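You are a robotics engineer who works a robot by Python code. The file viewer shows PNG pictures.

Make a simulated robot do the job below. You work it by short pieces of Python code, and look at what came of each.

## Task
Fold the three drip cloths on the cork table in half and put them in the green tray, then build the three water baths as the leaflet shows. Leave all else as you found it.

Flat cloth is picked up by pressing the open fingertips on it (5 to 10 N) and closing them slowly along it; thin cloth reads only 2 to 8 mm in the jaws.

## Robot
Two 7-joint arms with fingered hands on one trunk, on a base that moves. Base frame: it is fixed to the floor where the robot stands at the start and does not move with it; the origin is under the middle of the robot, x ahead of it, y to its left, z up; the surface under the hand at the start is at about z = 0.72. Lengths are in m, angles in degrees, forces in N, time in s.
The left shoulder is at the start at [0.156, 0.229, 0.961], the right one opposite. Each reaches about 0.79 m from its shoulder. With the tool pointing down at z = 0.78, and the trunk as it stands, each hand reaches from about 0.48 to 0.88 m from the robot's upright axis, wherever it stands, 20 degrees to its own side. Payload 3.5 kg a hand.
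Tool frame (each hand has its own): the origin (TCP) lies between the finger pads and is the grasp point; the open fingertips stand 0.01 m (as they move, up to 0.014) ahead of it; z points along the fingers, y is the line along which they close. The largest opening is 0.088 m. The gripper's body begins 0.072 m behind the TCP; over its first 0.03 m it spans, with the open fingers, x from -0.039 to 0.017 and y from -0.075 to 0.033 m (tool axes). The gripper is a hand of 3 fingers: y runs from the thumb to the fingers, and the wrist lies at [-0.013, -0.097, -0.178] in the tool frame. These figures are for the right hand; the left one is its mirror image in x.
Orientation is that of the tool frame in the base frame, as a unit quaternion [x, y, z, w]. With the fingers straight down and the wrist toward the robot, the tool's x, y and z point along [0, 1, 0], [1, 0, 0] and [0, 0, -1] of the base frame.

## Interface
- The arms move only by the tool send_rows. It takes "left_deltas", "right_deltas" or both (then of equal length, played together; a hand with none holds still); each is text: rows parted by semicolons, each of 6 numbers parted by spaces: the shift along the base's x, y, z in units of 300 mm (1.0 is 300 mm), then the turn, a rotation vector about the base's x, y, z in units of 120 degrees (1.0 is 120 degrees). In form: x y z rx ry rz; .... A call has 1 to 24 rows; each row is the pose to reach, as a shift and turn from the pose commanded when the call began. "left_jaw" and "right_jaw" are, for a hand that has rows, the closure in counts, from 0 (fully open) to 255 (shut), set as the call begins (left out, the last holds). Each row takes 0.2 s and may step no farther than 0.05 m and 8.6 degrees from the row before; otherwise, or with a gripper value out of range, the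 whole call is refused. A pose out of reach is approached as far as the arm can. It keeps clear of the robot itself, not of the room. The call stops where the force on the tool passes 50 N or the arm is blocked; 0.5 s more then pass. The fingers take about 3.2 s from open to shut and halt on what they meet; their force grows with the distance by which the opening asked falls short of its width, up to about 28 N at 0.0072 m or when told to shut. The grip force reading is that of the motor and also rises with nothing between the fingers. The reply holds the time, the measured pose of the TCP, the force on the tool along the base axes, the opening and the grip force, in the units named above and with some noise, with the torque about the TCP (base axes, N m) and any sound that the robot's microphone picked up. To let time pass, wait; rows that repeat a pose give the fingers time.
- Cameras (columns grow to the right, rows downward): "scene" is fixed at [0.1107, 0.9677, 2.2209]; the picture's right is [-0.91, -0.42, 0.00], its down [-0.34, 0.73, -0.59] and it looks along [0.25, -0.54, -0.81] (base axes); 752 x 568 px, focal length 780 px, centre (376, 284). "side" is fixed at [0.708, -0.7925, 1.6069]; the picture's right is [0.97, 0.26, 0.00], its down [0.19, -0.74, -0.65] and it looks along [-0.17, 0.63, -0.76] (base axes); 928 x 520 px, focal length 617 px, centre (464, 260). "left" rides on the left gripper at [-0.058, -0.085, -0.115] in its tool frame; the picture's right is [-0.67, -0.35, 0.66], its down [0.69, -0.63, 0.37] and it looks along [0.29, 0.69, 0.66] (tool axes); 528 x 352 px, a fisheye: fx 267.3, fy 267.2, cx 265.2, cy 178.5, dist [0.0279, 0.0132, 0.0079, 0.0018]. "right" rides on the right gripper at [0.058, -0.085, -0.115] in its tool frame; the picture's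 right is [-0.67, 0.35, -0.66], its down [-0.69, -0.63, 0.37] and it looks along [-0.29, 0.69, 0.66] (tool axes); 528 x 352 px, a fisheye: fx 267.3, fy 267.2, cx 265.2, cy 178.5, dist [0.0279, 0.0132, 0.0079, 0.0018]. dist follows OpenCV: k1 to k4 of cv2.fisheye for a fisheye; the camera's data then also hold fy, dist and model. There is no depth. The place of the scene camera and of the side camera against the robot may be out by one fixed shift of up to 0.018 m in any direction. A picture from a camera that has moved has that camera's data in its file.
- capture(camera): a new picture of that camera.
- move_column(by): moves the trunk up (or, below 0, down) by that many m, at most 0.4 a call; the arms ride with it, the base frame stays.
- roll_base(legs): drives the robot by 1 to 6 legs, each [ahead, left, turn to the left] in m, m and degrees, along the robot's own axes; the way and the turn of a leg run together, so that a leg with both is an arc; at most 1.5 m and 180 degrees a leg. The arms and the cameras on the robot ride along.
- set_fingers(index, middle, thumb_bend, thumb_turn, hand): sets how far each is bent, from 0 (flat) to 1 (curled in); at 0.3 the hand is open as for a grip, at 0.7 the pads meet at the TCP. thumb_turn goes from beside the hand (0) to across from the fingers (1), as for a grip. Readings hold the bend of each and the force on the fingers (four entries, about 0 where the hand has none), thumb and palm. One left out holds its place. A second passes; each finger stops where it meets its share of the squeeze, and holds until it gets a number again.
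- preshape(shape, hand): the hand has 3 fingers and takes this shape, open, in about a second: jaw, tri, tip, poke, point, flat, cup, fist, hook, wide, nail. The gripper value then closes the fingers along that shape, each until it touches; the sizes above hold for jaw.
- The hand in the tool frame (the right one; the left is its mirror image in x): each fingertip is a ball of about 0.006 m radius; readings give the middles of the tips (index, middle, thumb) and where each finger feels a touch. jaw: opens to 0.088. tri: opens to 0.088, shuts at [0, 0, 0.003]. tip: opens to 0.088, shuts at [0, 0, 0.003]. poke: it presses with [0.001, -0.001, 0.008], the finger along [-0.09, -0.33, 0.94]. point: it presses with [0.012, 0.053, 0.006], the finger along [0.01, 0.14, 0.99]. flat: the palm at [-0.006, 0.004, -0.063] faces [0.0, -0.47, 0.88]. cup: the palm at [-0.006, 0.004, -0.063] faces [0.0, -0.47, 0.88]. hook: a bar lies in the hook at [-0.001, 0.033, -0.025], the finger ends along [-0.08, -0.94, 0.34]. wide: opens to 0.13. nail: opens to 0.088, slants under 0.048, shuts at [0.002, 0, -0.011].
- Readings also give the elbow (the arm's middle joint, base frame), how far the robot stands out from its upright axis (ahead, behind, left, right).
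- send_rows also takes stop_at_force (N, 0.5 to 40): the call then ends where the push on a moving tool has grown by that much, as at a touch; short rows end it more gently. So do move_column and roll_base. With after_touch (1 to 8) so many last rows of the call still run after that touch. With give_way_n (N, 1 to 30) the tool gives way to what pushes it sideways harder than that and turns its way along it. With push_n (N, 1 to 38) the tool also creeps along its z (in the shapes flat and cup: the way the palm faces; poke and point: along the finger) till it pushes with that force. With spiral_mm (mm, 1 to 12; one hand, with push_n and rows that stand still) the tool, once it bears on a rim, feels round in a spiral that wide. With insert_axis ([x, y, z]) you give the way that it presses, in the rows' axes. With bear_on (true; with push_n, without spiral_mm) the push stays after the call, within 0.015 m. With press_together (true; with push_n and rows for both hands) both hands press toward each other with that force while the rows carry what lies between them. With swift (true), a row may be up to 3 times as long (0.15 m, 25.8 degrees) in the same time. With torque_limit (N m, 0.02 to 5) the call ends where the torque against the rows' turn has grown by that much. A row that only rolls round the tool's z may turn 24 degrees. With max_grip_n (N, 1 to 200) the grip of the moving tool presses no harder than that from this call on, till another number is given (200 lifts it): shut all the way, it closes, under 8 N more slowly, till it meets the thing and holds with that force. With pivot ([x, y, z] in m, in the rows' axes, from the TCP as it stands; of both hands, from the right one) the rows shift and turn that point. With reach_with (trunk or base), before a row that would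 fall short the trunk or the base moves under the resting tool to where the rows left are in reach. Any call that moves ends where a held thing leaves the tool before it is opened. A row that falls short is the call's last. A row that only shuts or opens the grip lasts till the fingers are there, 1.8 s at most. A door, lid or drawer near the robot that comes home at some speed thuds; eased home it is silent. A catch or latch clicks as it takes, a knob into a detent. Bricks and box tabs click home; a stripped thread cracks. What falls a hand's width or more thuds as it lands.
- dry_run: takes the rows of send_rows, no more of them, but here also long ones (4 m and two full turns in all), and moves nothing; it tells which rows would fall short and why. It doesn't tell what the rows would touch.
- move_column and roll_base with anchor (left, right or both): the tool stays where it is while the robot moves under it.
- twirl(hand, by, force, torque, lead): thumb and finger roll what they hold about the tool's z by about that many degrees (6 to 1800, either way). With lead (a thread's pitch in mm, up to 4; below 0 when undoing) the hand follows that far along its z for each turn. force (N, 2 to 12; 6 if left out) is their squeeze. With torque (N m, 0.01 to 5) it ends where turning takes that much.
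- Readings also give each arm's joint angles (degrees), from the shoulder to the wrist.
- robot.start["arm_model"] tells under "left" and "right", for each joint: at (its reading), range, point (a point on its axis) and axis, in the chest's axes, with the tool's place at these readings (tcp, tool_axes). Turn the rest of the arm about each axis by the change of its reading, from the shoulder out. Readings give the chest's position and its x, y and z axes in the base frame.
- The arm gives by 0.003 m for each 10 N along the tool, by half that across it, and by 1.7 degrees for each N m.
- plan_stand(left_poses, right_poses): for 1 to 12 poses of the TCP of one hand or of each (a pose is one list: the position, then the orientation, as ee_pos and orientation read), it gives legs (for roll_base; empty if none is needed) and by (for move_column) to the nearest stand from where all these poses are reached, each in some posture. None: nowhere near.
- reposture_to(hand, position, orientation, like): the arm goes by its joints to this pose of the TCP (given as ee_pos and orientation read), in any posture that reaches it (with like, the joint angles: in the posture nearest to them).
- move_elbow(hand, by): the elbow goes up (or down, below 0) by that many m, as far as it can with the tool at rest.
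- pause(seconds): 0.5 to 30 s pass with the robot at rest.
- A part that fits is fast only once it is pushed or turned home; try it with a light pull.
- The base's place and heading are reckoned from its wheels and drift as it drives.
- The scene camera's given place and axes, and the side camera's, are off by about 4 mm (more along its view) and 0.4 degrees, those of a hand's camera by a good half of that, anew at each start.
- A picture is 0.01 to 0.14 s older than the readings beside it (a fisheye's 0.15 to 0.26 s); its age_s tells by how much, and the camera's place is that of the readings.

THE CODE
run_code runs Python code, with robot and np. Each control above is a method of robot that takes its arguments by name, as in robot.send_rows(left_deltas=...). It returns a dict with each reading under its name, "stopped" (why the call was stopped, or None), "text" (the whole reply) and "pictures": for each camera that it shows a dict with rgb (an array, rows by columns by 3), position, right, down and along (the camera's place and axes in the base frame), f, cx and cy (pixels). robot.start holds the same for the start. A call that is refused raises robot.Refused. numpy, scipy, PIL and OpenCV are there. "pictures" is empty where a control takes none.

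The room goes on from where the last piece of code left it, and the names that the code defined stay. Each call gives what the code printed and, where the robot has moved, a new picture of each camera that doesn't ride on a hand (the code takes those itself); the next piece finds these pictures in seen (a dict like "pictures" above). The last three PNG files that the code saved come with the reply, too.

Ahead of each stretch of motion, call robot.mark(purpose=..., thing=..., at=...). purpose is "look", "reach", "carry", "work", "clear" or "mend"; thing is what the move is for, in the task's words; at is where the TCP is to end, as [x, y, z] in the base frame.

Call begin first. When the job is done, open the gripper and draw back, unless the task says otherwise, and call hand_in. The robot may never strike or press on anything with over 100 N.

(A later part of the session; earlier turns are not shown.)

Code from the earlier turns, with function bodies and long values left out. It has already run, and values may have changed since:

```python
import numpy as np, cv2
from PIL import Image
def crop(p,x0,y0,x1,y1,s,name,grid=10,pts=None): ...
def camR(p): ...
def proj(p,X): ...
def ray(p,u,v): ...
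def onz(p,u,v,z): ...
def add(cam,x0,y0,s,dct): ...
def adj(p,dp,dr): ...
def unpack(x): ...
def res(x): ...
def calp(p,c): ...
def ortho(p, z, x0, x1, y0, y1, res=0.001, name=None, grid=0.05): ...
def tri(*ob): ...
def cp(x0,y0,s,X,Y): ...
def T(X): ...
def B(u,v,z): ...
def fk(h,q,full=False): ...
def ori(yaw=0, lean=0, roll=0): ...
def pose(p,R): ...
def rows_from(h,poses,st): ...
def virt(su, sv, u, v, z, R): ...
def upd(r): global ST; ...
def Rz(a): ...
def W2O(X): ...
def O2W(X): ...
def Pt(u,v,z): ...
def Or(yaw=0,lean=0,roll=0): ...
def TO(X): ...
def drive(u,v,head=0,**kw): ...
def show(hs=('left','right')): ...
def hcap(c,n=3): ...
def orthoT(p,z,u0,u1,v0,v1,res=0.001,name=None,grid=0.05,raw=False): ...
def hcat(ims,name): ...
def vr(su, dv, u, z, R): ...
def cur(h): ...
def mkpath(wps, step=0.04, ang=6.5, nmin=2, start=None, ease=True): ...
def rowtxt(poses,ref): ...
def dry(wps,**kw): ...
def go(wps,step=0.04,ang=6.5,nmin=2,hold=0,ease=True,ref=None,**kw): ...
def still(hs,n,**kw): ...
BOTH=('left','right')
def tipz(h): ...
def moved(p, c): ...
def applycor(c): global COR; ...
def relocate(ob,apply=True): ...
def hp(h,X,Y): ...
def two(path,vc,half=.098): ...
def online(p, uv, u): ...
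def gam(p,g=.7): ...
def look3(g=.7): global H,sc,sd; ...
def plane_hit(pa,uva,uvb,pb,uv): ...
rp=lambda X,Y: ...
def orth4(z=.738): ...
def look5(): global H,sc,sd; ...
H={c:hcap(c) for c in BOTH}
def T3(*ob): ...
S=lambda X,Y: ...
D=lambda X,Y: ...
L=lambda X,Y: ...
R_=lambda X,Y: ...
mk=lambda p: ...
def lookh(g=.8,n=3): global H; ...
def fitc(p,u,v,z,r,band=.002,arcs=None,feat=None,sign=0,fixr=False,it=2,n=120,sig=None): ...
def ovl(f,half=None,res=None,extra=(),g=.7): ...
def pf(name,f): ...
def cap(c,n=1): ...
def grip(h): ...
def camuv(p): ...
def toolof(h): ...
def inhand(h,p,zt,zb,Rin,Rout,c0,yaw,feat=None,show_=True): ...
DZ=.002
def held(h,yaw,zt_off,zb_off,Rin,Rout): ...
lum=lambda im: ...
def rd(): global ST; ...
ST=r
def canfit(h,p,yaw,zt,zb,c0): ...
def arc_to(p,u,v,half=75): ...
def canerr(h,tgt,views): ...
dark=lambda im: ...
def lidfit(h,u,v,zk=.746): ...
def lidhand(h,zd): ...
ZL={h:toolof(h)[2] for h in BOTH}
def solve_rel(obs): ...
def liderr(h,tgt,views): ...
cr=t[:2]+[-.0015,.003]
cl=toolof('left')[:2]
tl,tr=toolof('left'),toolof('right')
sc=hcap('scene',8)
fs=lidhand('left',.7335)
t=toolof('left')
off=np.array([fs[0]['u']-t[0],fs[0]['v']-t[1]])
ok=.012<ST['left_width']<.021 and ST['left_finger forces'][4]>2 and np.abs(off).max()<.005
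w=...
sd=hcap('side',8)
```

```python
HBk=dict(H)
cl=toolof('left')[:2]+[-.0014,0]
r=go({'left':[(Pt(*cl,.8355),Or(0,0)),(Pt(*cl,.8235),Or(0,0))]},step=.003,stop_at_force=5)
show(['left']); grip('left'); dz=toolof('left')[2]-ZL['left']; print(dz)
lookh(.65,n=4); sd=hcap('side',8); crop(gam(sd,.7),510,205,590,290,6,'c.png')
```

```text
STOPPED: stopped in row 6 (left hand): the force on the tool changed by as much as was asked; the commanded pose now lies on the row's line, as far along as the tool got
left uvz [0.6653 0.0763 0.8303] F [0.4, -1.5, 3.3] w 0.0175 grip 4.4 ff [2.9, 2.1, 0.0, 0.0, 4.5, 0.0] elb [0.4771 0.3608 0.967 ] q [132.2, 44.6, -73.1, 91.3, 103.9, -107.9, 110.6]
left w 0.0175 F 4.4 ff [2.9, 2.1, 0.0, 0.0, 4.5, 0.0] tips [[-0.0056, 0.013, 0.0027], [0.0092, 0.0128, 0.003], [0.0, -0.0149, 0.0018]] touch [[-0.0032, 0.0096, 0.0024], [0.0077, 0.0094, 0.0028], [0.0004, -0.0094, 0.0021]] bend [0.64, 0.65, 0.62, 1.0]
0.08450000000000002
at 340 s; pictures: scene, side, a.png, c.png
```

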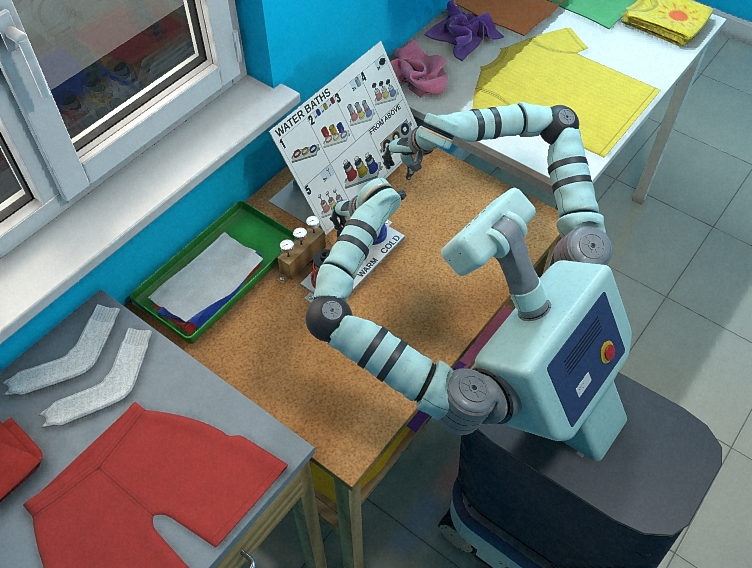

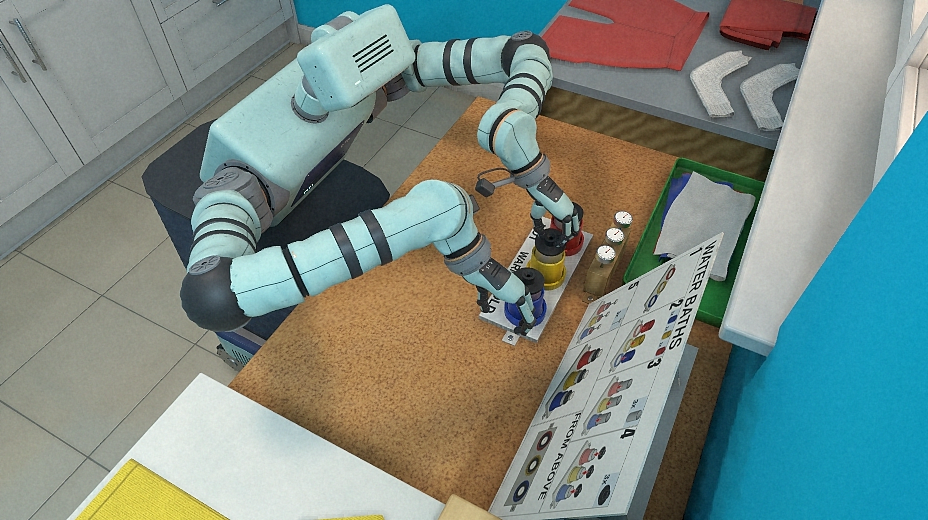

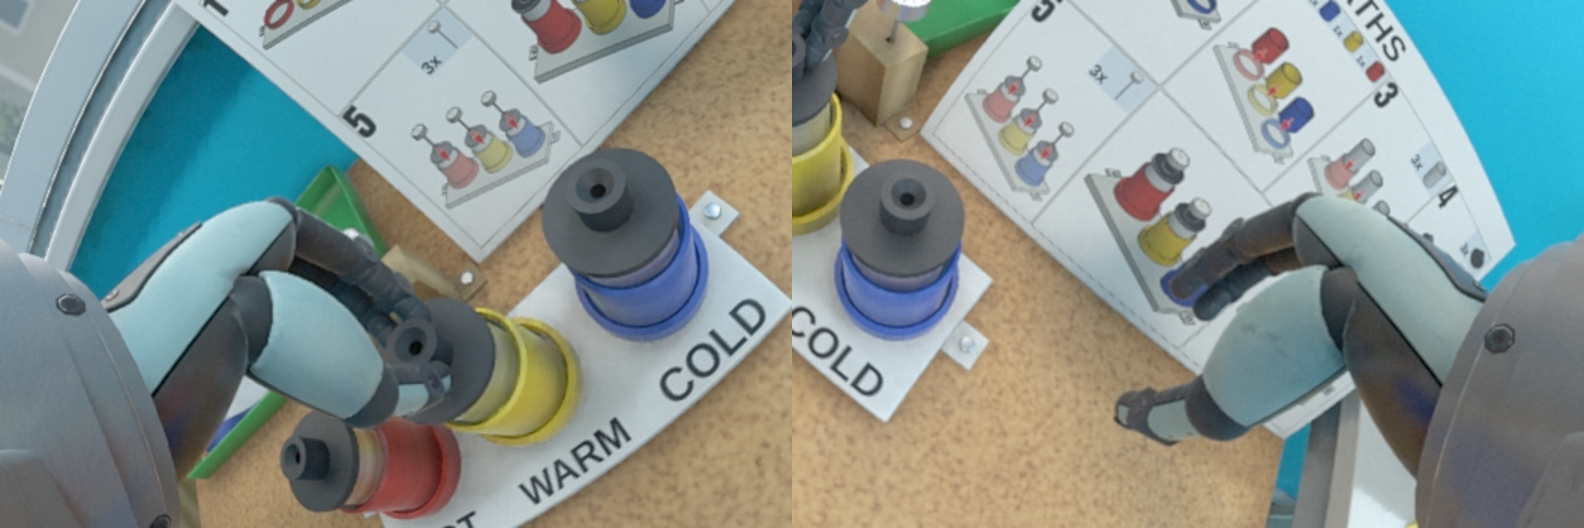

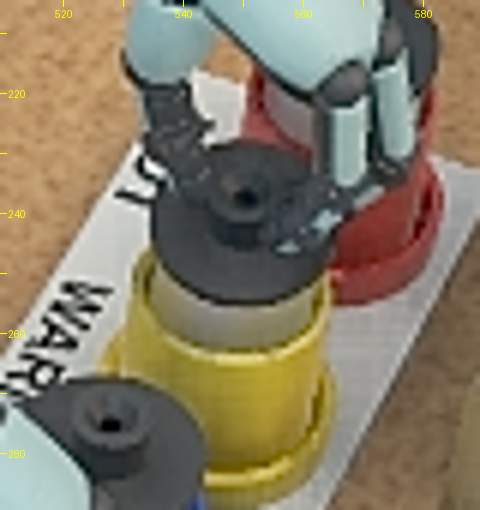

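```python
robot.mark(purpose='mend',thing='lid on the yellow bath',at=[float(x) for x in Pt(.665,.074,.826)])
t=toolof('left'); cl=t[:2]+[0,-.003]
r=go({'left':[(Pt(t[0],t[1]-.0006,t[2]+.0013),Or(0,0)),(Pt(*cl,t[2]+.001),Or(0,0)),(Pt(*cl,.8235),Or(0,0))]},step=.0025,stop_at_force=5)
show(['left']); grip('left'); dz=toolof('left')[2]-ZL['left']; print(dz)
lookh(.65,n=4); sd=hcap('side',8); crop(gam(sd,.7),510,205,590,290,6,'c.png')
```

```text
STOPPED: stopped in row 5 (left hand): the force on the tool changed by as much as was asked; the commanded pose now lies on the row's line, as far along as the tool got
left uvz [0.6661 0.0743 0.8288] F [-0.1, -0.8, 4.2] w 0.0175 grip 5.1 ff [2.9, 2.9, 0.0, 0.0, 4.6, 0.0] elb [0.4784 0.359  0.967 ] q [132.2, 44.2, -73.2, 90.9, 103.6, -107.8, 110.6]
left w 0.0175 F 5.1 ff [2.9, 2.9, 0.0, 0.0, 4.6, 0.0] tips [[-0.0056, 0.013, 0.0027], [0.0102, 0.0124, 0.0019], [0.0, -0.0149, 0.0018]] touch [[-0.0037, 0.009, 0.0032], [0.0078, 0.0095, 0.0049], [0.001, -0.0111, 0.0022]] bend [0.64, 0.65, 0.62, 1.0]
0.08299999999999996
at 342 s; pictures: scene, side, a.png, c.png
```

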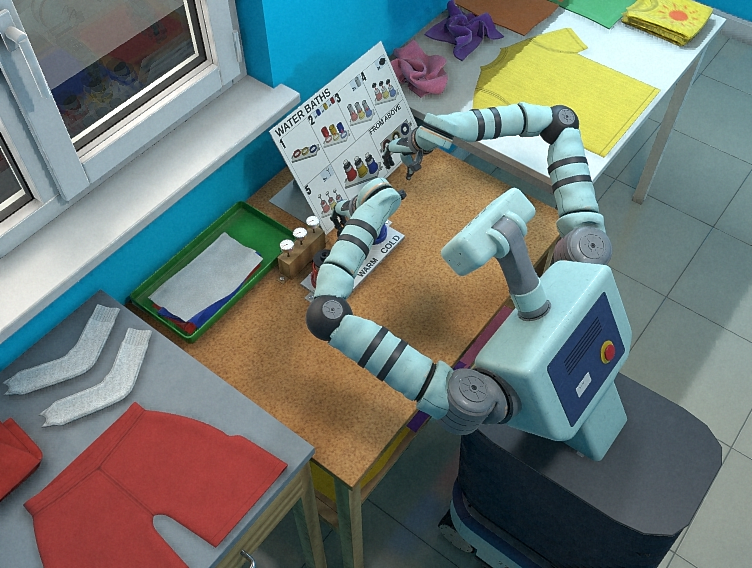

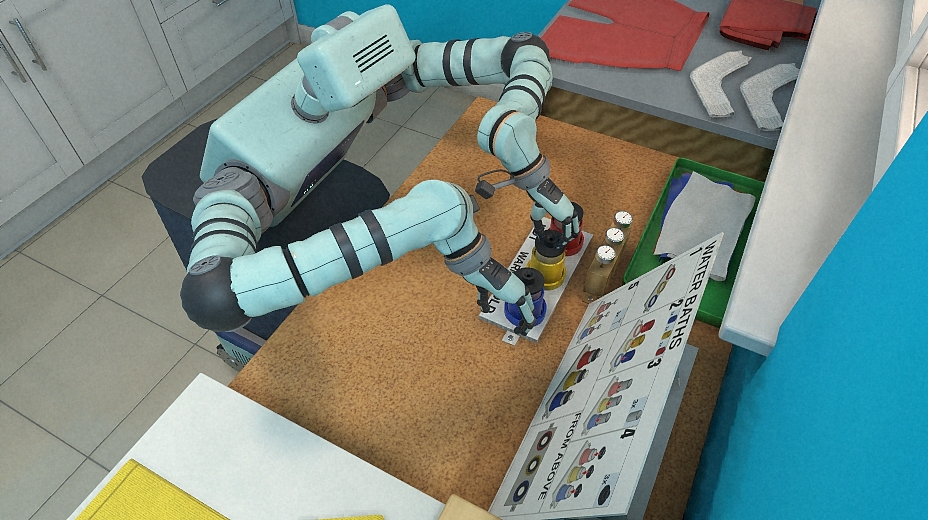

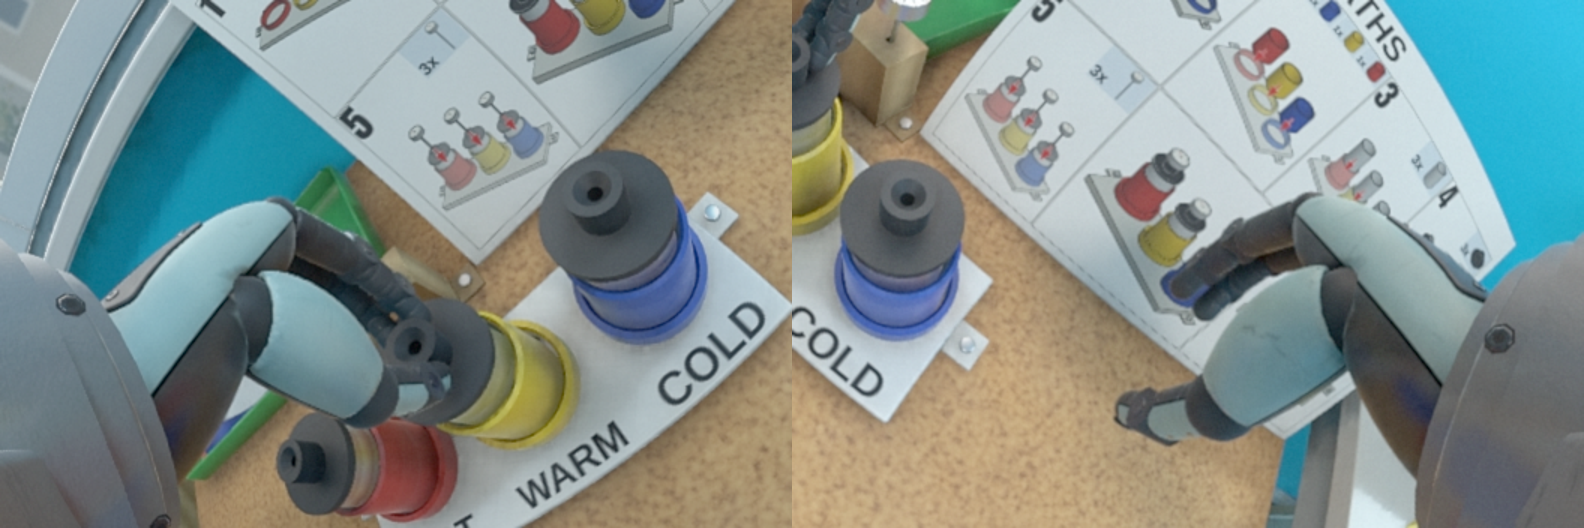

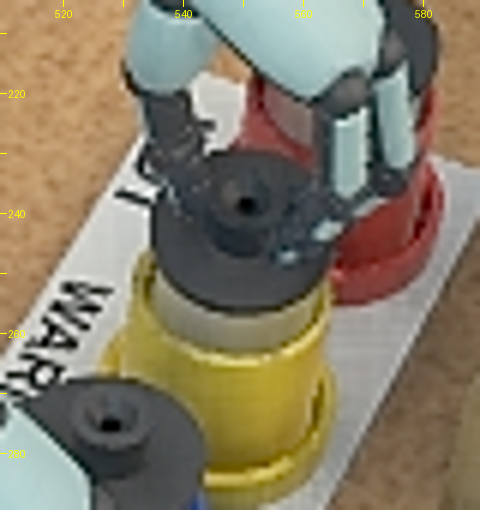

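```python
robot.mark(purpose='clear',thing='third lid',at=[float(x) for x in Pt(.666,.0743,.83)])
r=still(['left'],2,left_jaw=165)
show(['left']); grip('left')
lookh(.65,n=4); sd=hcap('side',8); crop(gam(sd,.7),510,205,590,290,6,'c.png')
```

```text
left uvz [0.665  0.0744 0.8284] F [-0.7, -0.8, 0.7] w 0.0301 grip 0.1 ff [0.0, 0.0, 0.0, 0.0, 0.0, 0.0] elb [0.4784 0.359  0.967 ] q [132.2, 44.3, -73.2, 91.2, 103.7, -107.9, 110.9]
left w 0.0301 F 0.1 ff [0.0, 0.0, 0.0, 0.0, 0.0, 0.0] tips [[-0.0045, 0.0218, 0.0028], [0.0106, 0.02, 0.003], [0.0003, -0.0214, 0.0017]] touch None bend [0.56, 0.56, 0.56, 1.0]
at 344 s; pictures: scene, side, a.png, c.png
```

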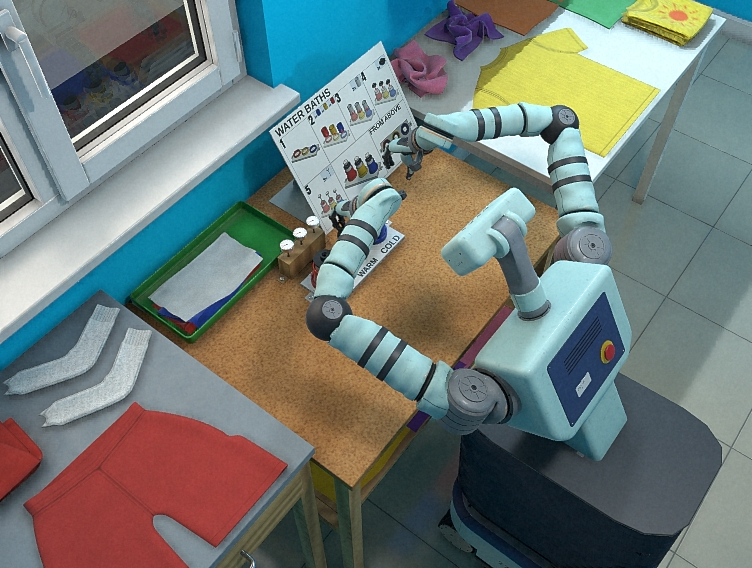

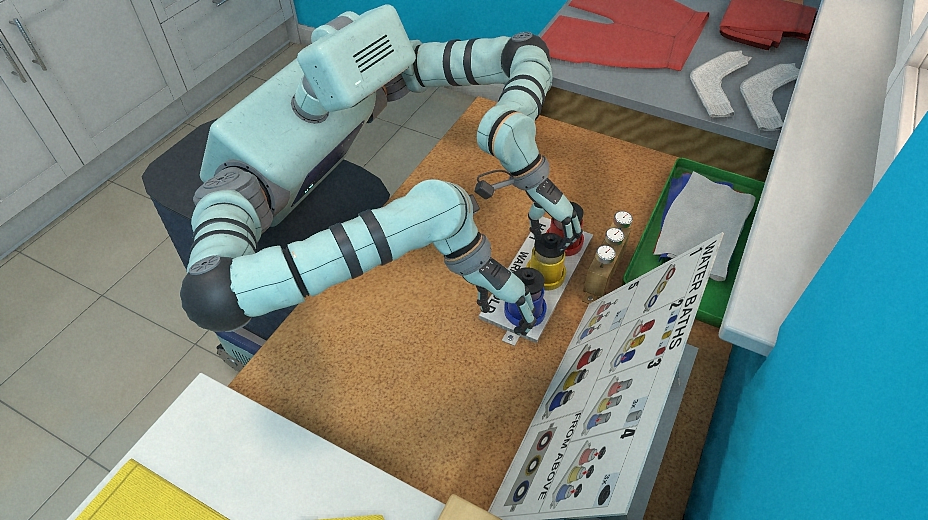

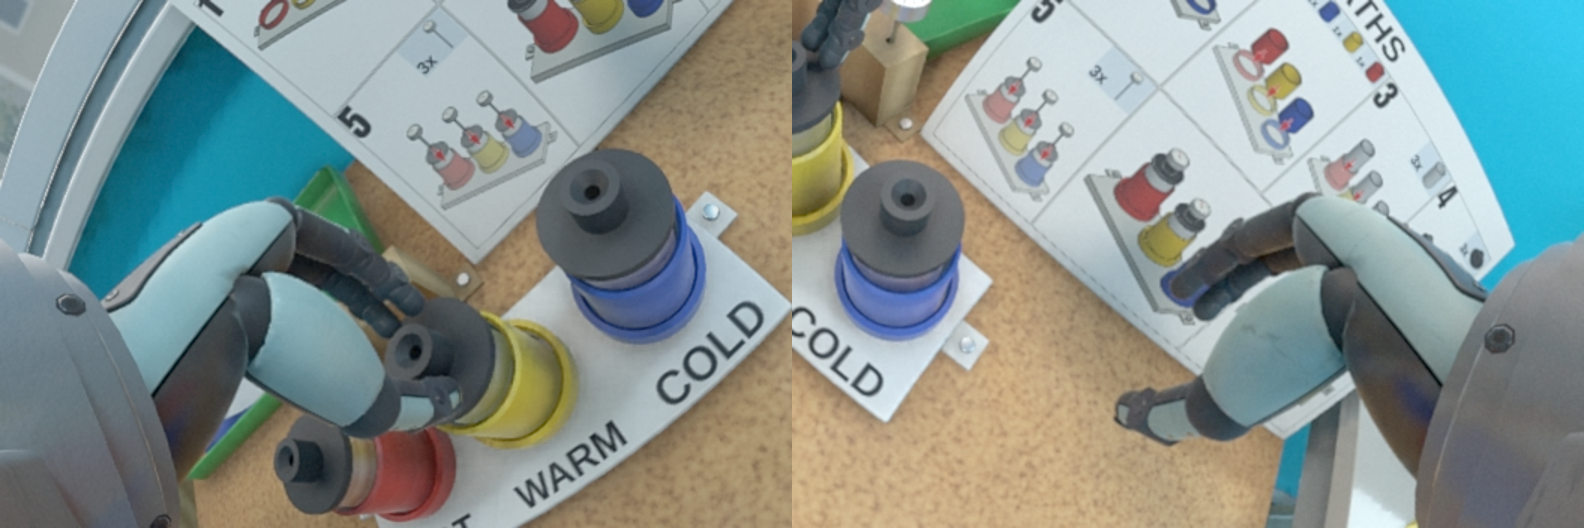

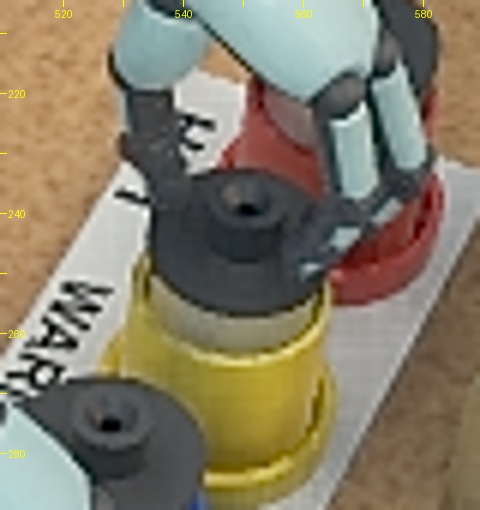

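```python
robot.mark(purpose='reach',thing='thermometer',at=[float(x) for x in Pt(.7566,.099,.816)])
t=toolof('left')
w={'left':[(Pt(t[0],t[1],.848),Or(0,0)),(Pt(.69,.083,.862),Or(0,0)),(Pt(.744,.098,.86),Or(0,0))],
   'right':[(Pt(.655,-.14,.868),Or(-4,0)),(Pt(.61,-.18,.885),Or(-4,0)),(Pt(.55,-.23,.90),Or(-5,0))]}
# reach check for the whole thermometer job
chk={'left':w['left']+[(Pt(.7566,.099,.816),Or(0,0)),(Pt(.7566,.099,.90),Or(0,0)),(Pt(.72,.06,.935),Or(0,0)),(Pt(.663,-.012,.93),Or(0,0)),(Pt(.663,-.012,.835),Or(0,0))],
     'right':w['right']+[w['right'][-1]]*5}
if dry(chk) and dry(w): r=go(w,step=.03,left_jaw=115,right_jaw=0)
show(BOTH); lookh(.8,n=5); sd=hcap('side',8)
def dialfit(p,u,v,z,**k):
    return fitc(p,u,v,z,.015,band=.003,it=3,n=90,feat=lambda im: im.min(2),sign=-1,**k)
fs=[dialfit(H['left'],.7566,.0993,.8185)]+[dialfit(sd,u,v,.8168) for u,v in ((.7566,.0993),(.7565,.1456),(.7564,.1914))]
for f in fs: pf('dial',f)
hcat([ovl(f,half=.03,g=1.1) for f in fs],'b.png')
```

```text
dry 16 rows: every row is in reach
dry 6 rows: every row is in reach
left uvz [0.7444 0.0979 0.8598] F [-0.6, -0.2, -0.8] w 0.0465 grip 0.1 ff [0.0, 0.0, 0.0, 0.0, 0.1, 0.0] elb [0.4817 0.3362 0.963 ] q [131.8, 39.7, -68.6, 68.0, 100.1, -103.5, 89.7]
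right uvz [ 0.55   -0.2292  0.9004] F [-0.1, 0.6, -0.4] w 0.0815 grip 0.2 ff [0.1, 0.1, 0.1, 0.0, 0.0, 0.0] elb [ 0.2577 -0.4244  0.983 ] q [147.9, 105.2, -83.2, 121.4, -121.2, 102.8, -159.5]
dial u 0.7564 v 0.0997 z 0.8185 D 0.0310 inl 77/90
dial u 0.7561 v 0.1004 z 0.8168 D 0.0280 inl 71/90
dial u 0.7562 v 0.1465 z 0.8168 D 0.0281 inl 52/90
dial u 0.7573 v 0.1924 z 0.8168 D 0.0291 inl 26/90
at 349 s; pictures: scene, side, a.png, b.png
```

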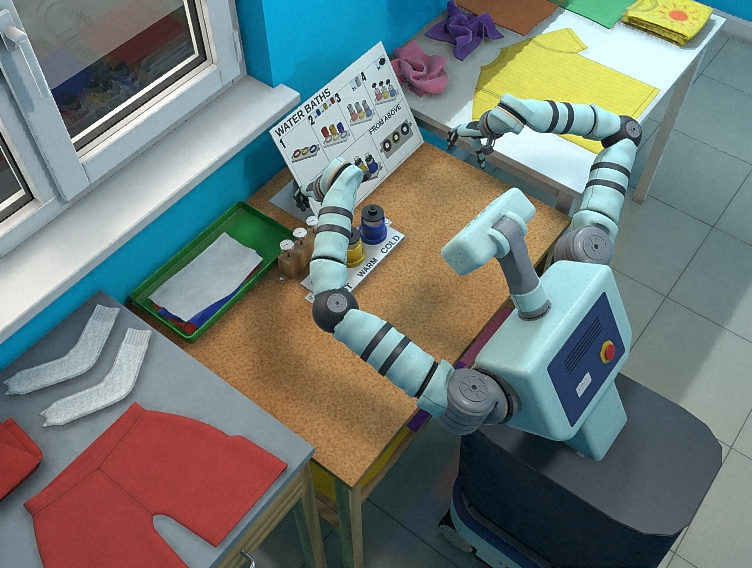

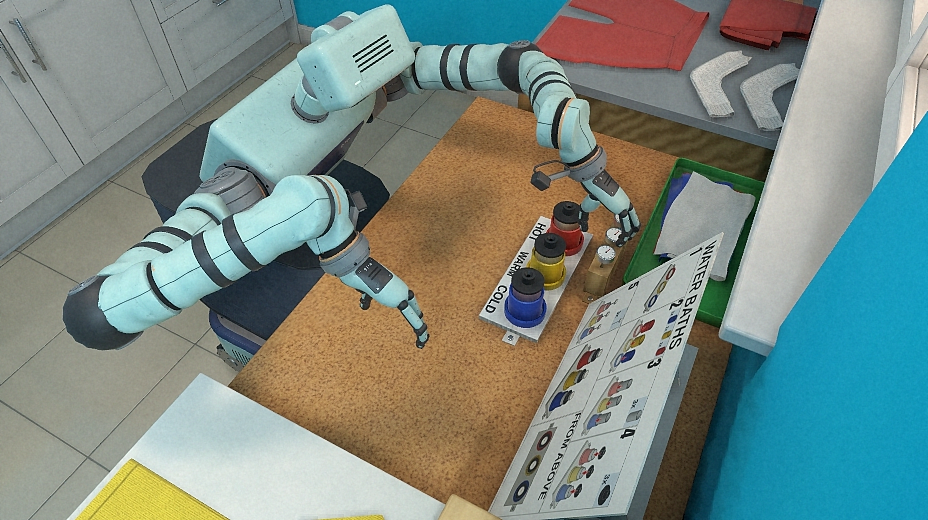

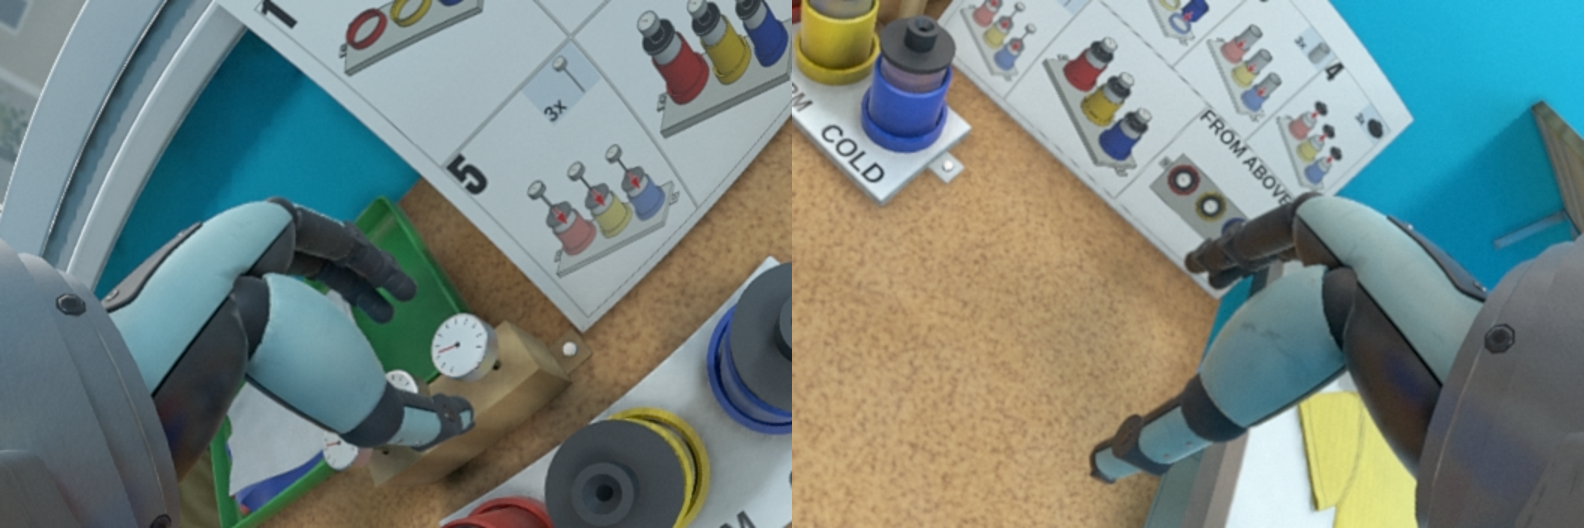

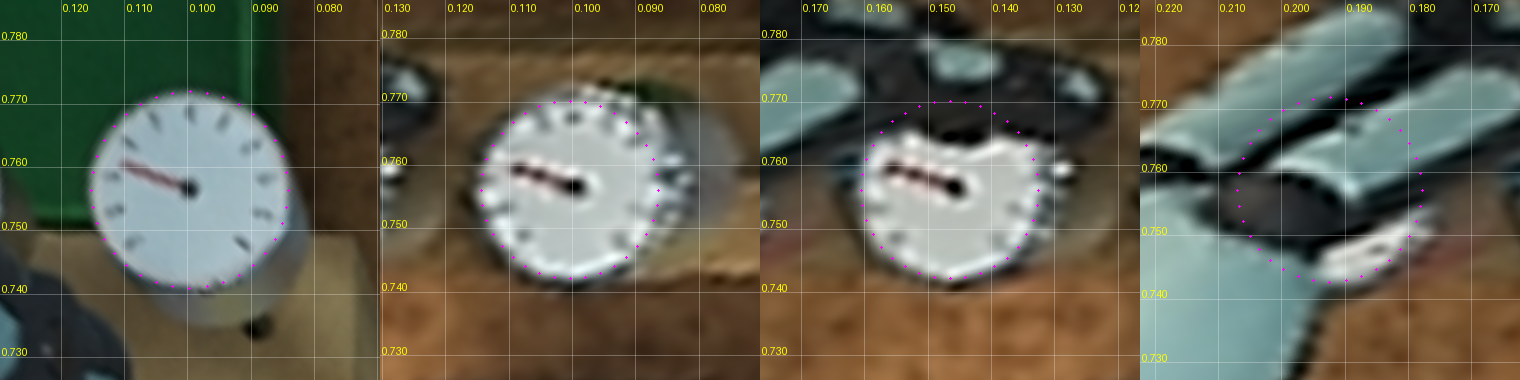

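```python
HBl=dict(H)
def takeT(u,v):
    w={'left':[(Pt(u-.002,v-.001,.84),Or(0,0)),(Pt(u,v-.001,.83),Or(0,0)),(Pt(u,v-.001,.8162),Or(0,0))]}
    r=go(w,step=.012); show(['left'])
    r=still(['left'],5,left_jaw=192,max_grip_n=5)
    show(['left']); grip('left')
    ff=ST['left_finger forces']; tc=ST.get('left_touch') or []
    return .021<ST['left_width']<.031 and ff[4]>2 and min(ff[:2])>.4 and all(x is not None and -.002<x[2]<.0065 for x in tc)
ok=takeT(.7564,.0997); ZTh=toolof('left')[2]; H['left']=hcap('left',3); Hg=H['left']
if ok:
    robot.mark(purpose='carry',thing='thermometer',at=[float(x) for x in Pt(.663,-.012,.835)])
    t=toolof('left'); r=go({'left':[(Pt(t[0],t[1],.895),Or(0,0))]},step=.012)
show(['left']); grip('left'); lookh(.8,n=4); sd=hcap('side',8)
hcat([crop(gam(Hg,.8),230,170,390,310,4,'t1.png'),crop(gam(H['left'],.8),230,170,390,310,4,'t2.png')],'b.png')
crop(gam(sd,.8),570,180,660,300,7,'c.png'); Image.open('a.png').save('a.png'); Image.open('b.png').save('b.png')
```

```text
left uvz [0.7565 0.0978 0.8158] F [-0.2, 1.4, -0.4] w 0.0465 grip 0.0 ff [0.0, 0.1, 0.0, 0.1, 0.0, 0.0] elb [0.4876 0.3373 0.938 ] q [127.2, 38.9, -69.3, 68.3, 94.7, -98.6, 88.5]
left uvz [0.7567 0.0985 0.8159] F [-0.5, 1.2, -0.5] w 0.0273 grip 5.2 ff [2.6, 1.2, 0.1, 0.1, 4.0, 0.0] elb [0.4873 0.3383 0.938 ] q [127.2, 39.0, -69.3, 68.3, 94.7, -98.6, 88.4]
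left w 0.0273 F 5.2 ff [2.6, 1.2, 0.1, 0.1, 4.0, 0.0] tips [[-0.0062, 0.0186, 0.0034], [0.0088, 0.0183, 0.0033], [0.0, -0.0214, 0.0019]] touch [[-0.0051, 0.0151, 0.003], [0.007, 0.0138, 0.0022], [-0.0003, -0.0168, 0.0024]] bend [0.58, 0.59, 0.56, 1.0]
left uvz [0.757  0.0979 0.8957] F [0.1, -0.3, -2.2] w 0.0273 grip 5.4 ff [2.7, 1.2, 0.0, 0.1, 3.9, 0.0] elb [0.4785 0.3152 0.977 ] q [135.1, 36.2, -66.2, 58.0, 101.2, -105.6, 84.0]
left w 0.0273 F 5.4 ff [2.7, 1.2, 0.0, 0.1, 3.9, 0.0] tips [[-0.0062, 0.0186, 0.0034], [0.0088, 0.0183, 0.0033], [0.0, -0.0214, 0.0019]] touch [[-0.0047, 0.0147, 0.0028], [0.0079, 0.014, 0.0036], [-0.0002, -0.0159, 0.0018]] bend [0.58, 0.6, 0.56, 1.0]
at 358 s; pictures: scene, side, c.png, a.png, b.png
```

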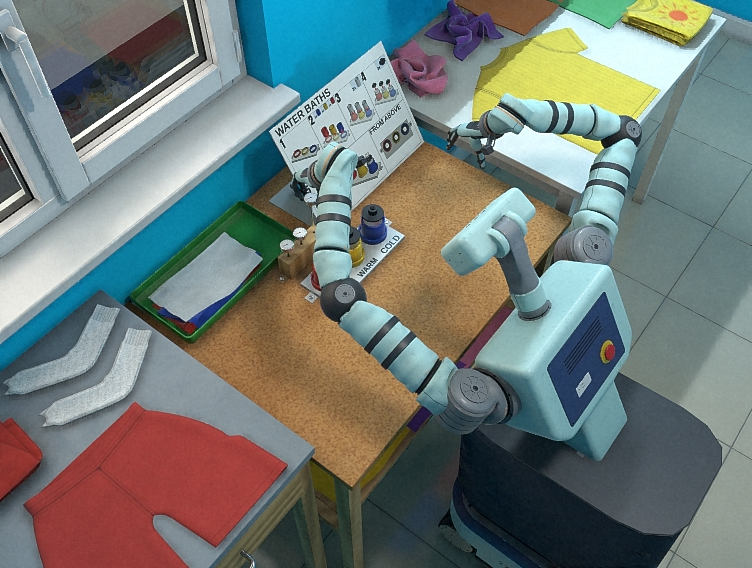

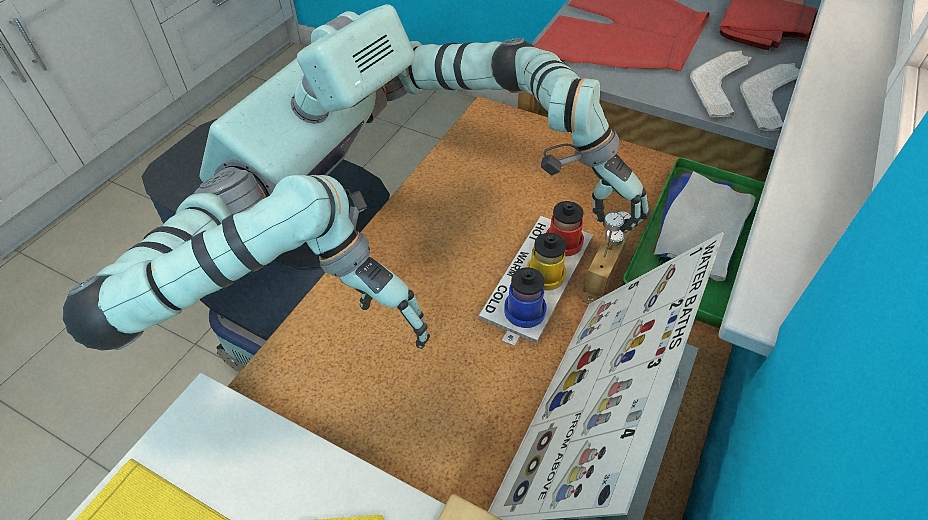

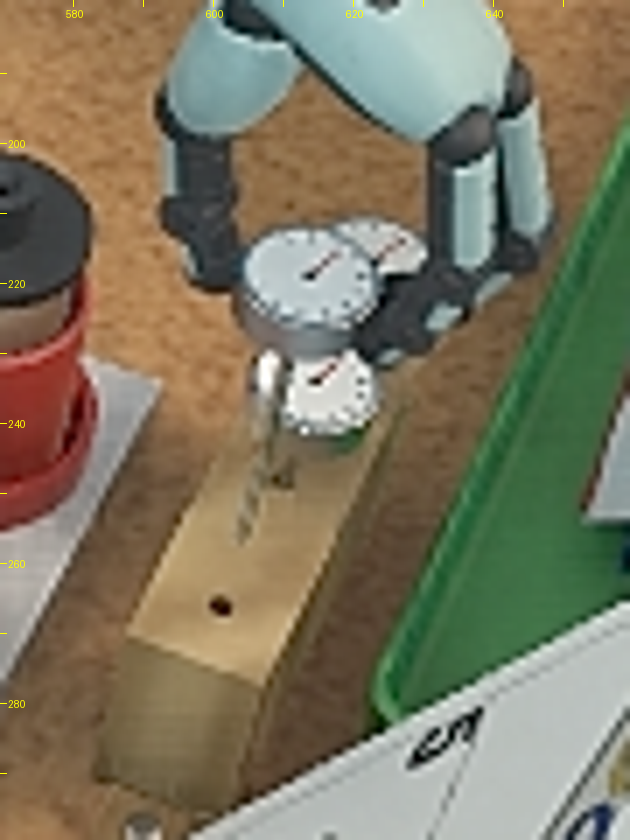

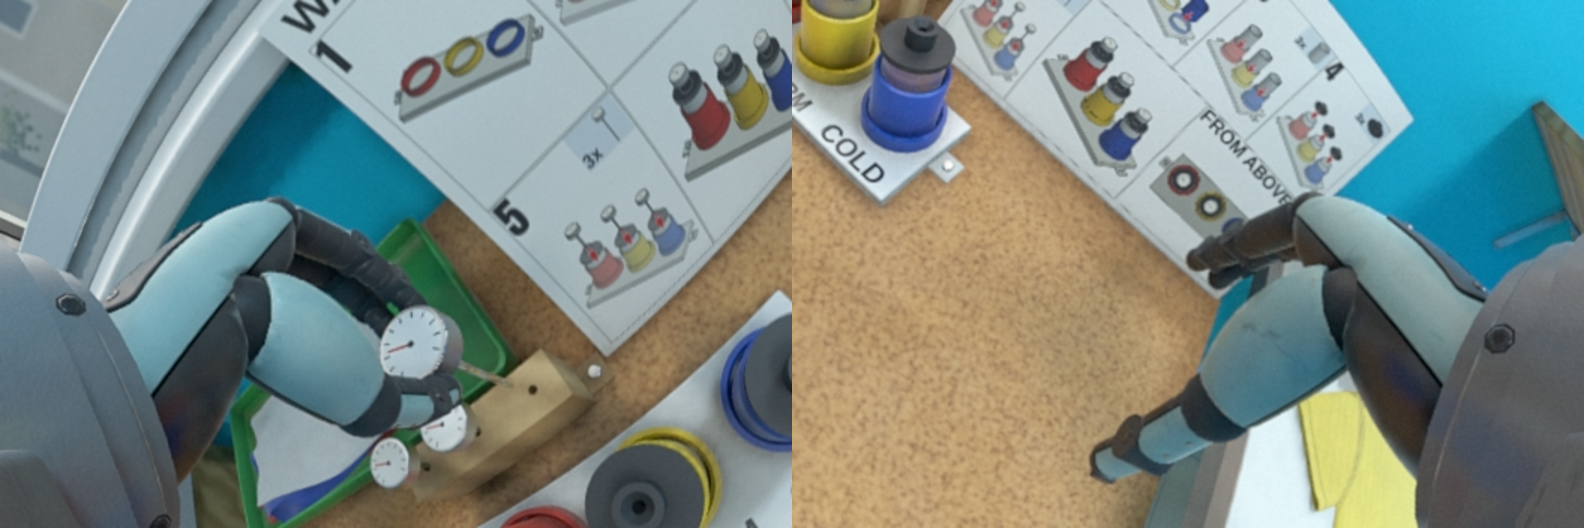

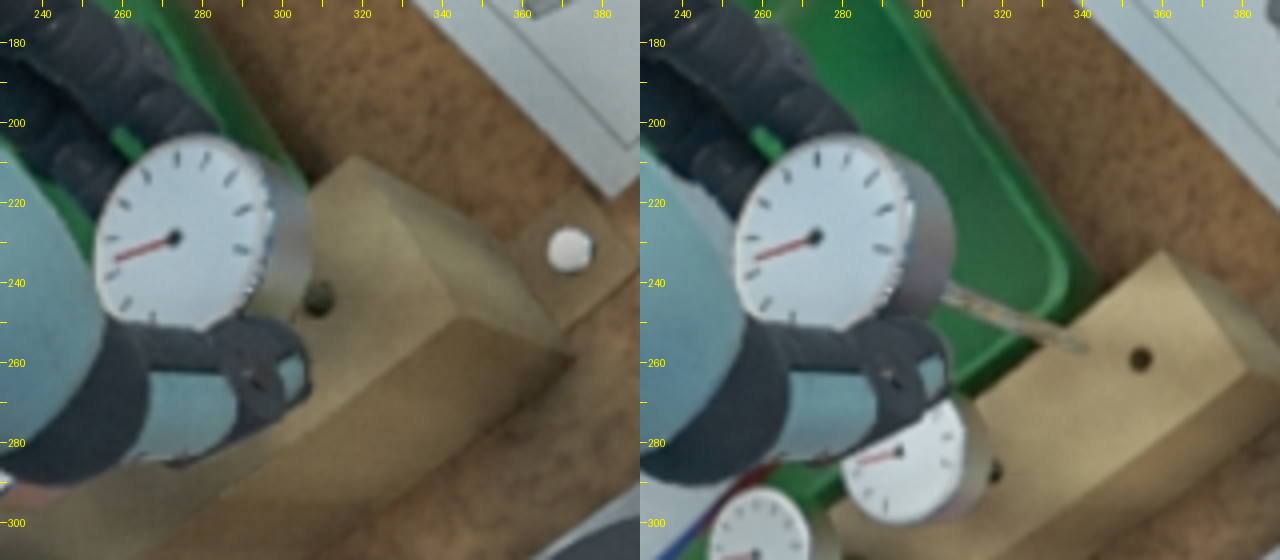

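```python
tip=T3((H['left'],*cp(230,170,4,445,347)),(sd,*cp(570,180,7,241,543)))
hole=T3((H['left'],*cp(230,170,4,501,359)),(sd,*cp(570,180,7,220,606)))
hub=T3((H['left'],*cp(230,170,4,176,237)),(sd,*cp(570,180,7,308,274)))
t=toolof('left'); print('tip-tcp',T(tip)-t,'hub-tcp',T(hub)-t)
for z in (.80,.805,.81): print(z,T(onz(H['left'],*cp(230,170,4,445,347),z))-t)
# lid funnels now
for nm,(X,Y) in dict(red=(568.3,206.0),yel=(549.6,238.5),blu=(527.5,274.7)).items():
    print(nm,T(onz(sd,X,Y,.8205)))
hcat([orthoT(gam(sd,.45),.8245,.645,.685,v-.02,v+.02,.0001,grid=.005) for v in (.167,.078,-.012)],'b.png')
```

```text
[0.7563 0.1034 0.8002] [np.float64(1.3), np.float64(1.3)]
[0.755  0.1012 0.7771] [np.float64(0.5), np.float64(0.5)]
[0.7556 0.0985 0.898 ] [np.float64(0.5), np.float64(0.5)]
tip-tcp [-0.0007  0.0055 -0.0955] hub-tcp [-0.0014  0.0006  0.0023]
0.8 [ 0.0005  0.0065 -0.0957]
0.805 [-0.0016  0.0049 -0.0907]
0.81 [-0.0036  0.0034 -0.0857]
red [0.6615 0.1694 0.8205]
yel [0.662  0.0809 0.8205]
blu [ 0.6607 -0.0094  0.8205]
at 358 s; pictures: b.png
```

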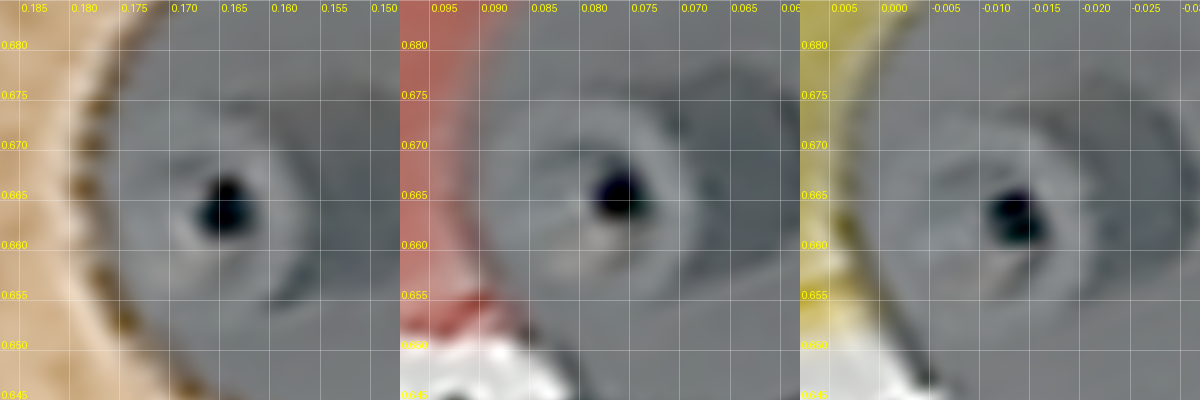

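```python
def overT(u,v,roll,lean=0):
    t=toolof('left')
    w={'left':[(Pt(t[0]-.004,t[1]+(v-t[1])*.04,.92),Or(0,lean*.3,roll*.3)),(Pt((t[0]+u)/2,(t[1]+v)/2,.942),Or(0,lean*.7,roll*.7)),(Pt(u+.004,v+(t[1]-v)*.04,.94),Or(0,lean,roll)),(Pt(u,v,.93),Or(0,lean,roll))]}
    if dry(w): go(w,step=.022)
    show(['left']); grip('left')
def lookT(u,v):
    global sd
    lookh(.7,n=5); sd=hcap('side',10)
    x,y=np.round(proj(sd,B(u,v,.83))[0]).astype(int); X,Y=np.round(proj(H['left'],B(u,v,.828))[0]).astype(int)
    global CR; CR=dict(s=(int(x-22),int(y-32),13),h=(int(X-35),int(Y-30),10))
    hcat([crop(gam(H['left'],.55),X-35,Y-30,X+25,Y+25,10,'t1.png'),crop(gam(sd,.55),x-22,y-32,x+22,y+14,13,'t2.png')],'b.png'); print(CR)
    Image.open('a.png').save('a.png')
overT(.6638,-.0123,-2.8); lookT(.6625,-.0115)
```

```text
dry 6 rows: every row is in reach
left uvz [ 0.6635 -0.0123  0.9298] F [0.9, 0.5, -0.5] w 0.0266 grip 4.4 ff [3.1, 0.8, 0.0, 0.0, 3.9, 0.1] elb [0.4583 0.2605 1.015 ] q [145.0, 27.6, -69.8, 64.2, 111.4, -113.8, 106.1]
left w 0.0266 F 4.4 ff [3.1, 0.8, 0.0, 0.0, 3.9, 0.1] tips [[-0.0046, 0.0191, 0.0033], [0.0088, 0.0183, 0.0033], [-0.0012, -0.0212, 0.0021]] touch [[-0.0045, 0.0149, 0.0039], [0.0068, 0.0136, 0.0027], [0.0003, -0.016, 0.0026]] bend [0.58, 0.59, 0.57, 1.0]
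{'s': (506, 240, 13), 'h': (311, 228, 10)}
at 365 s; pictures: scene, side, t2.png, b.png, a.png
```

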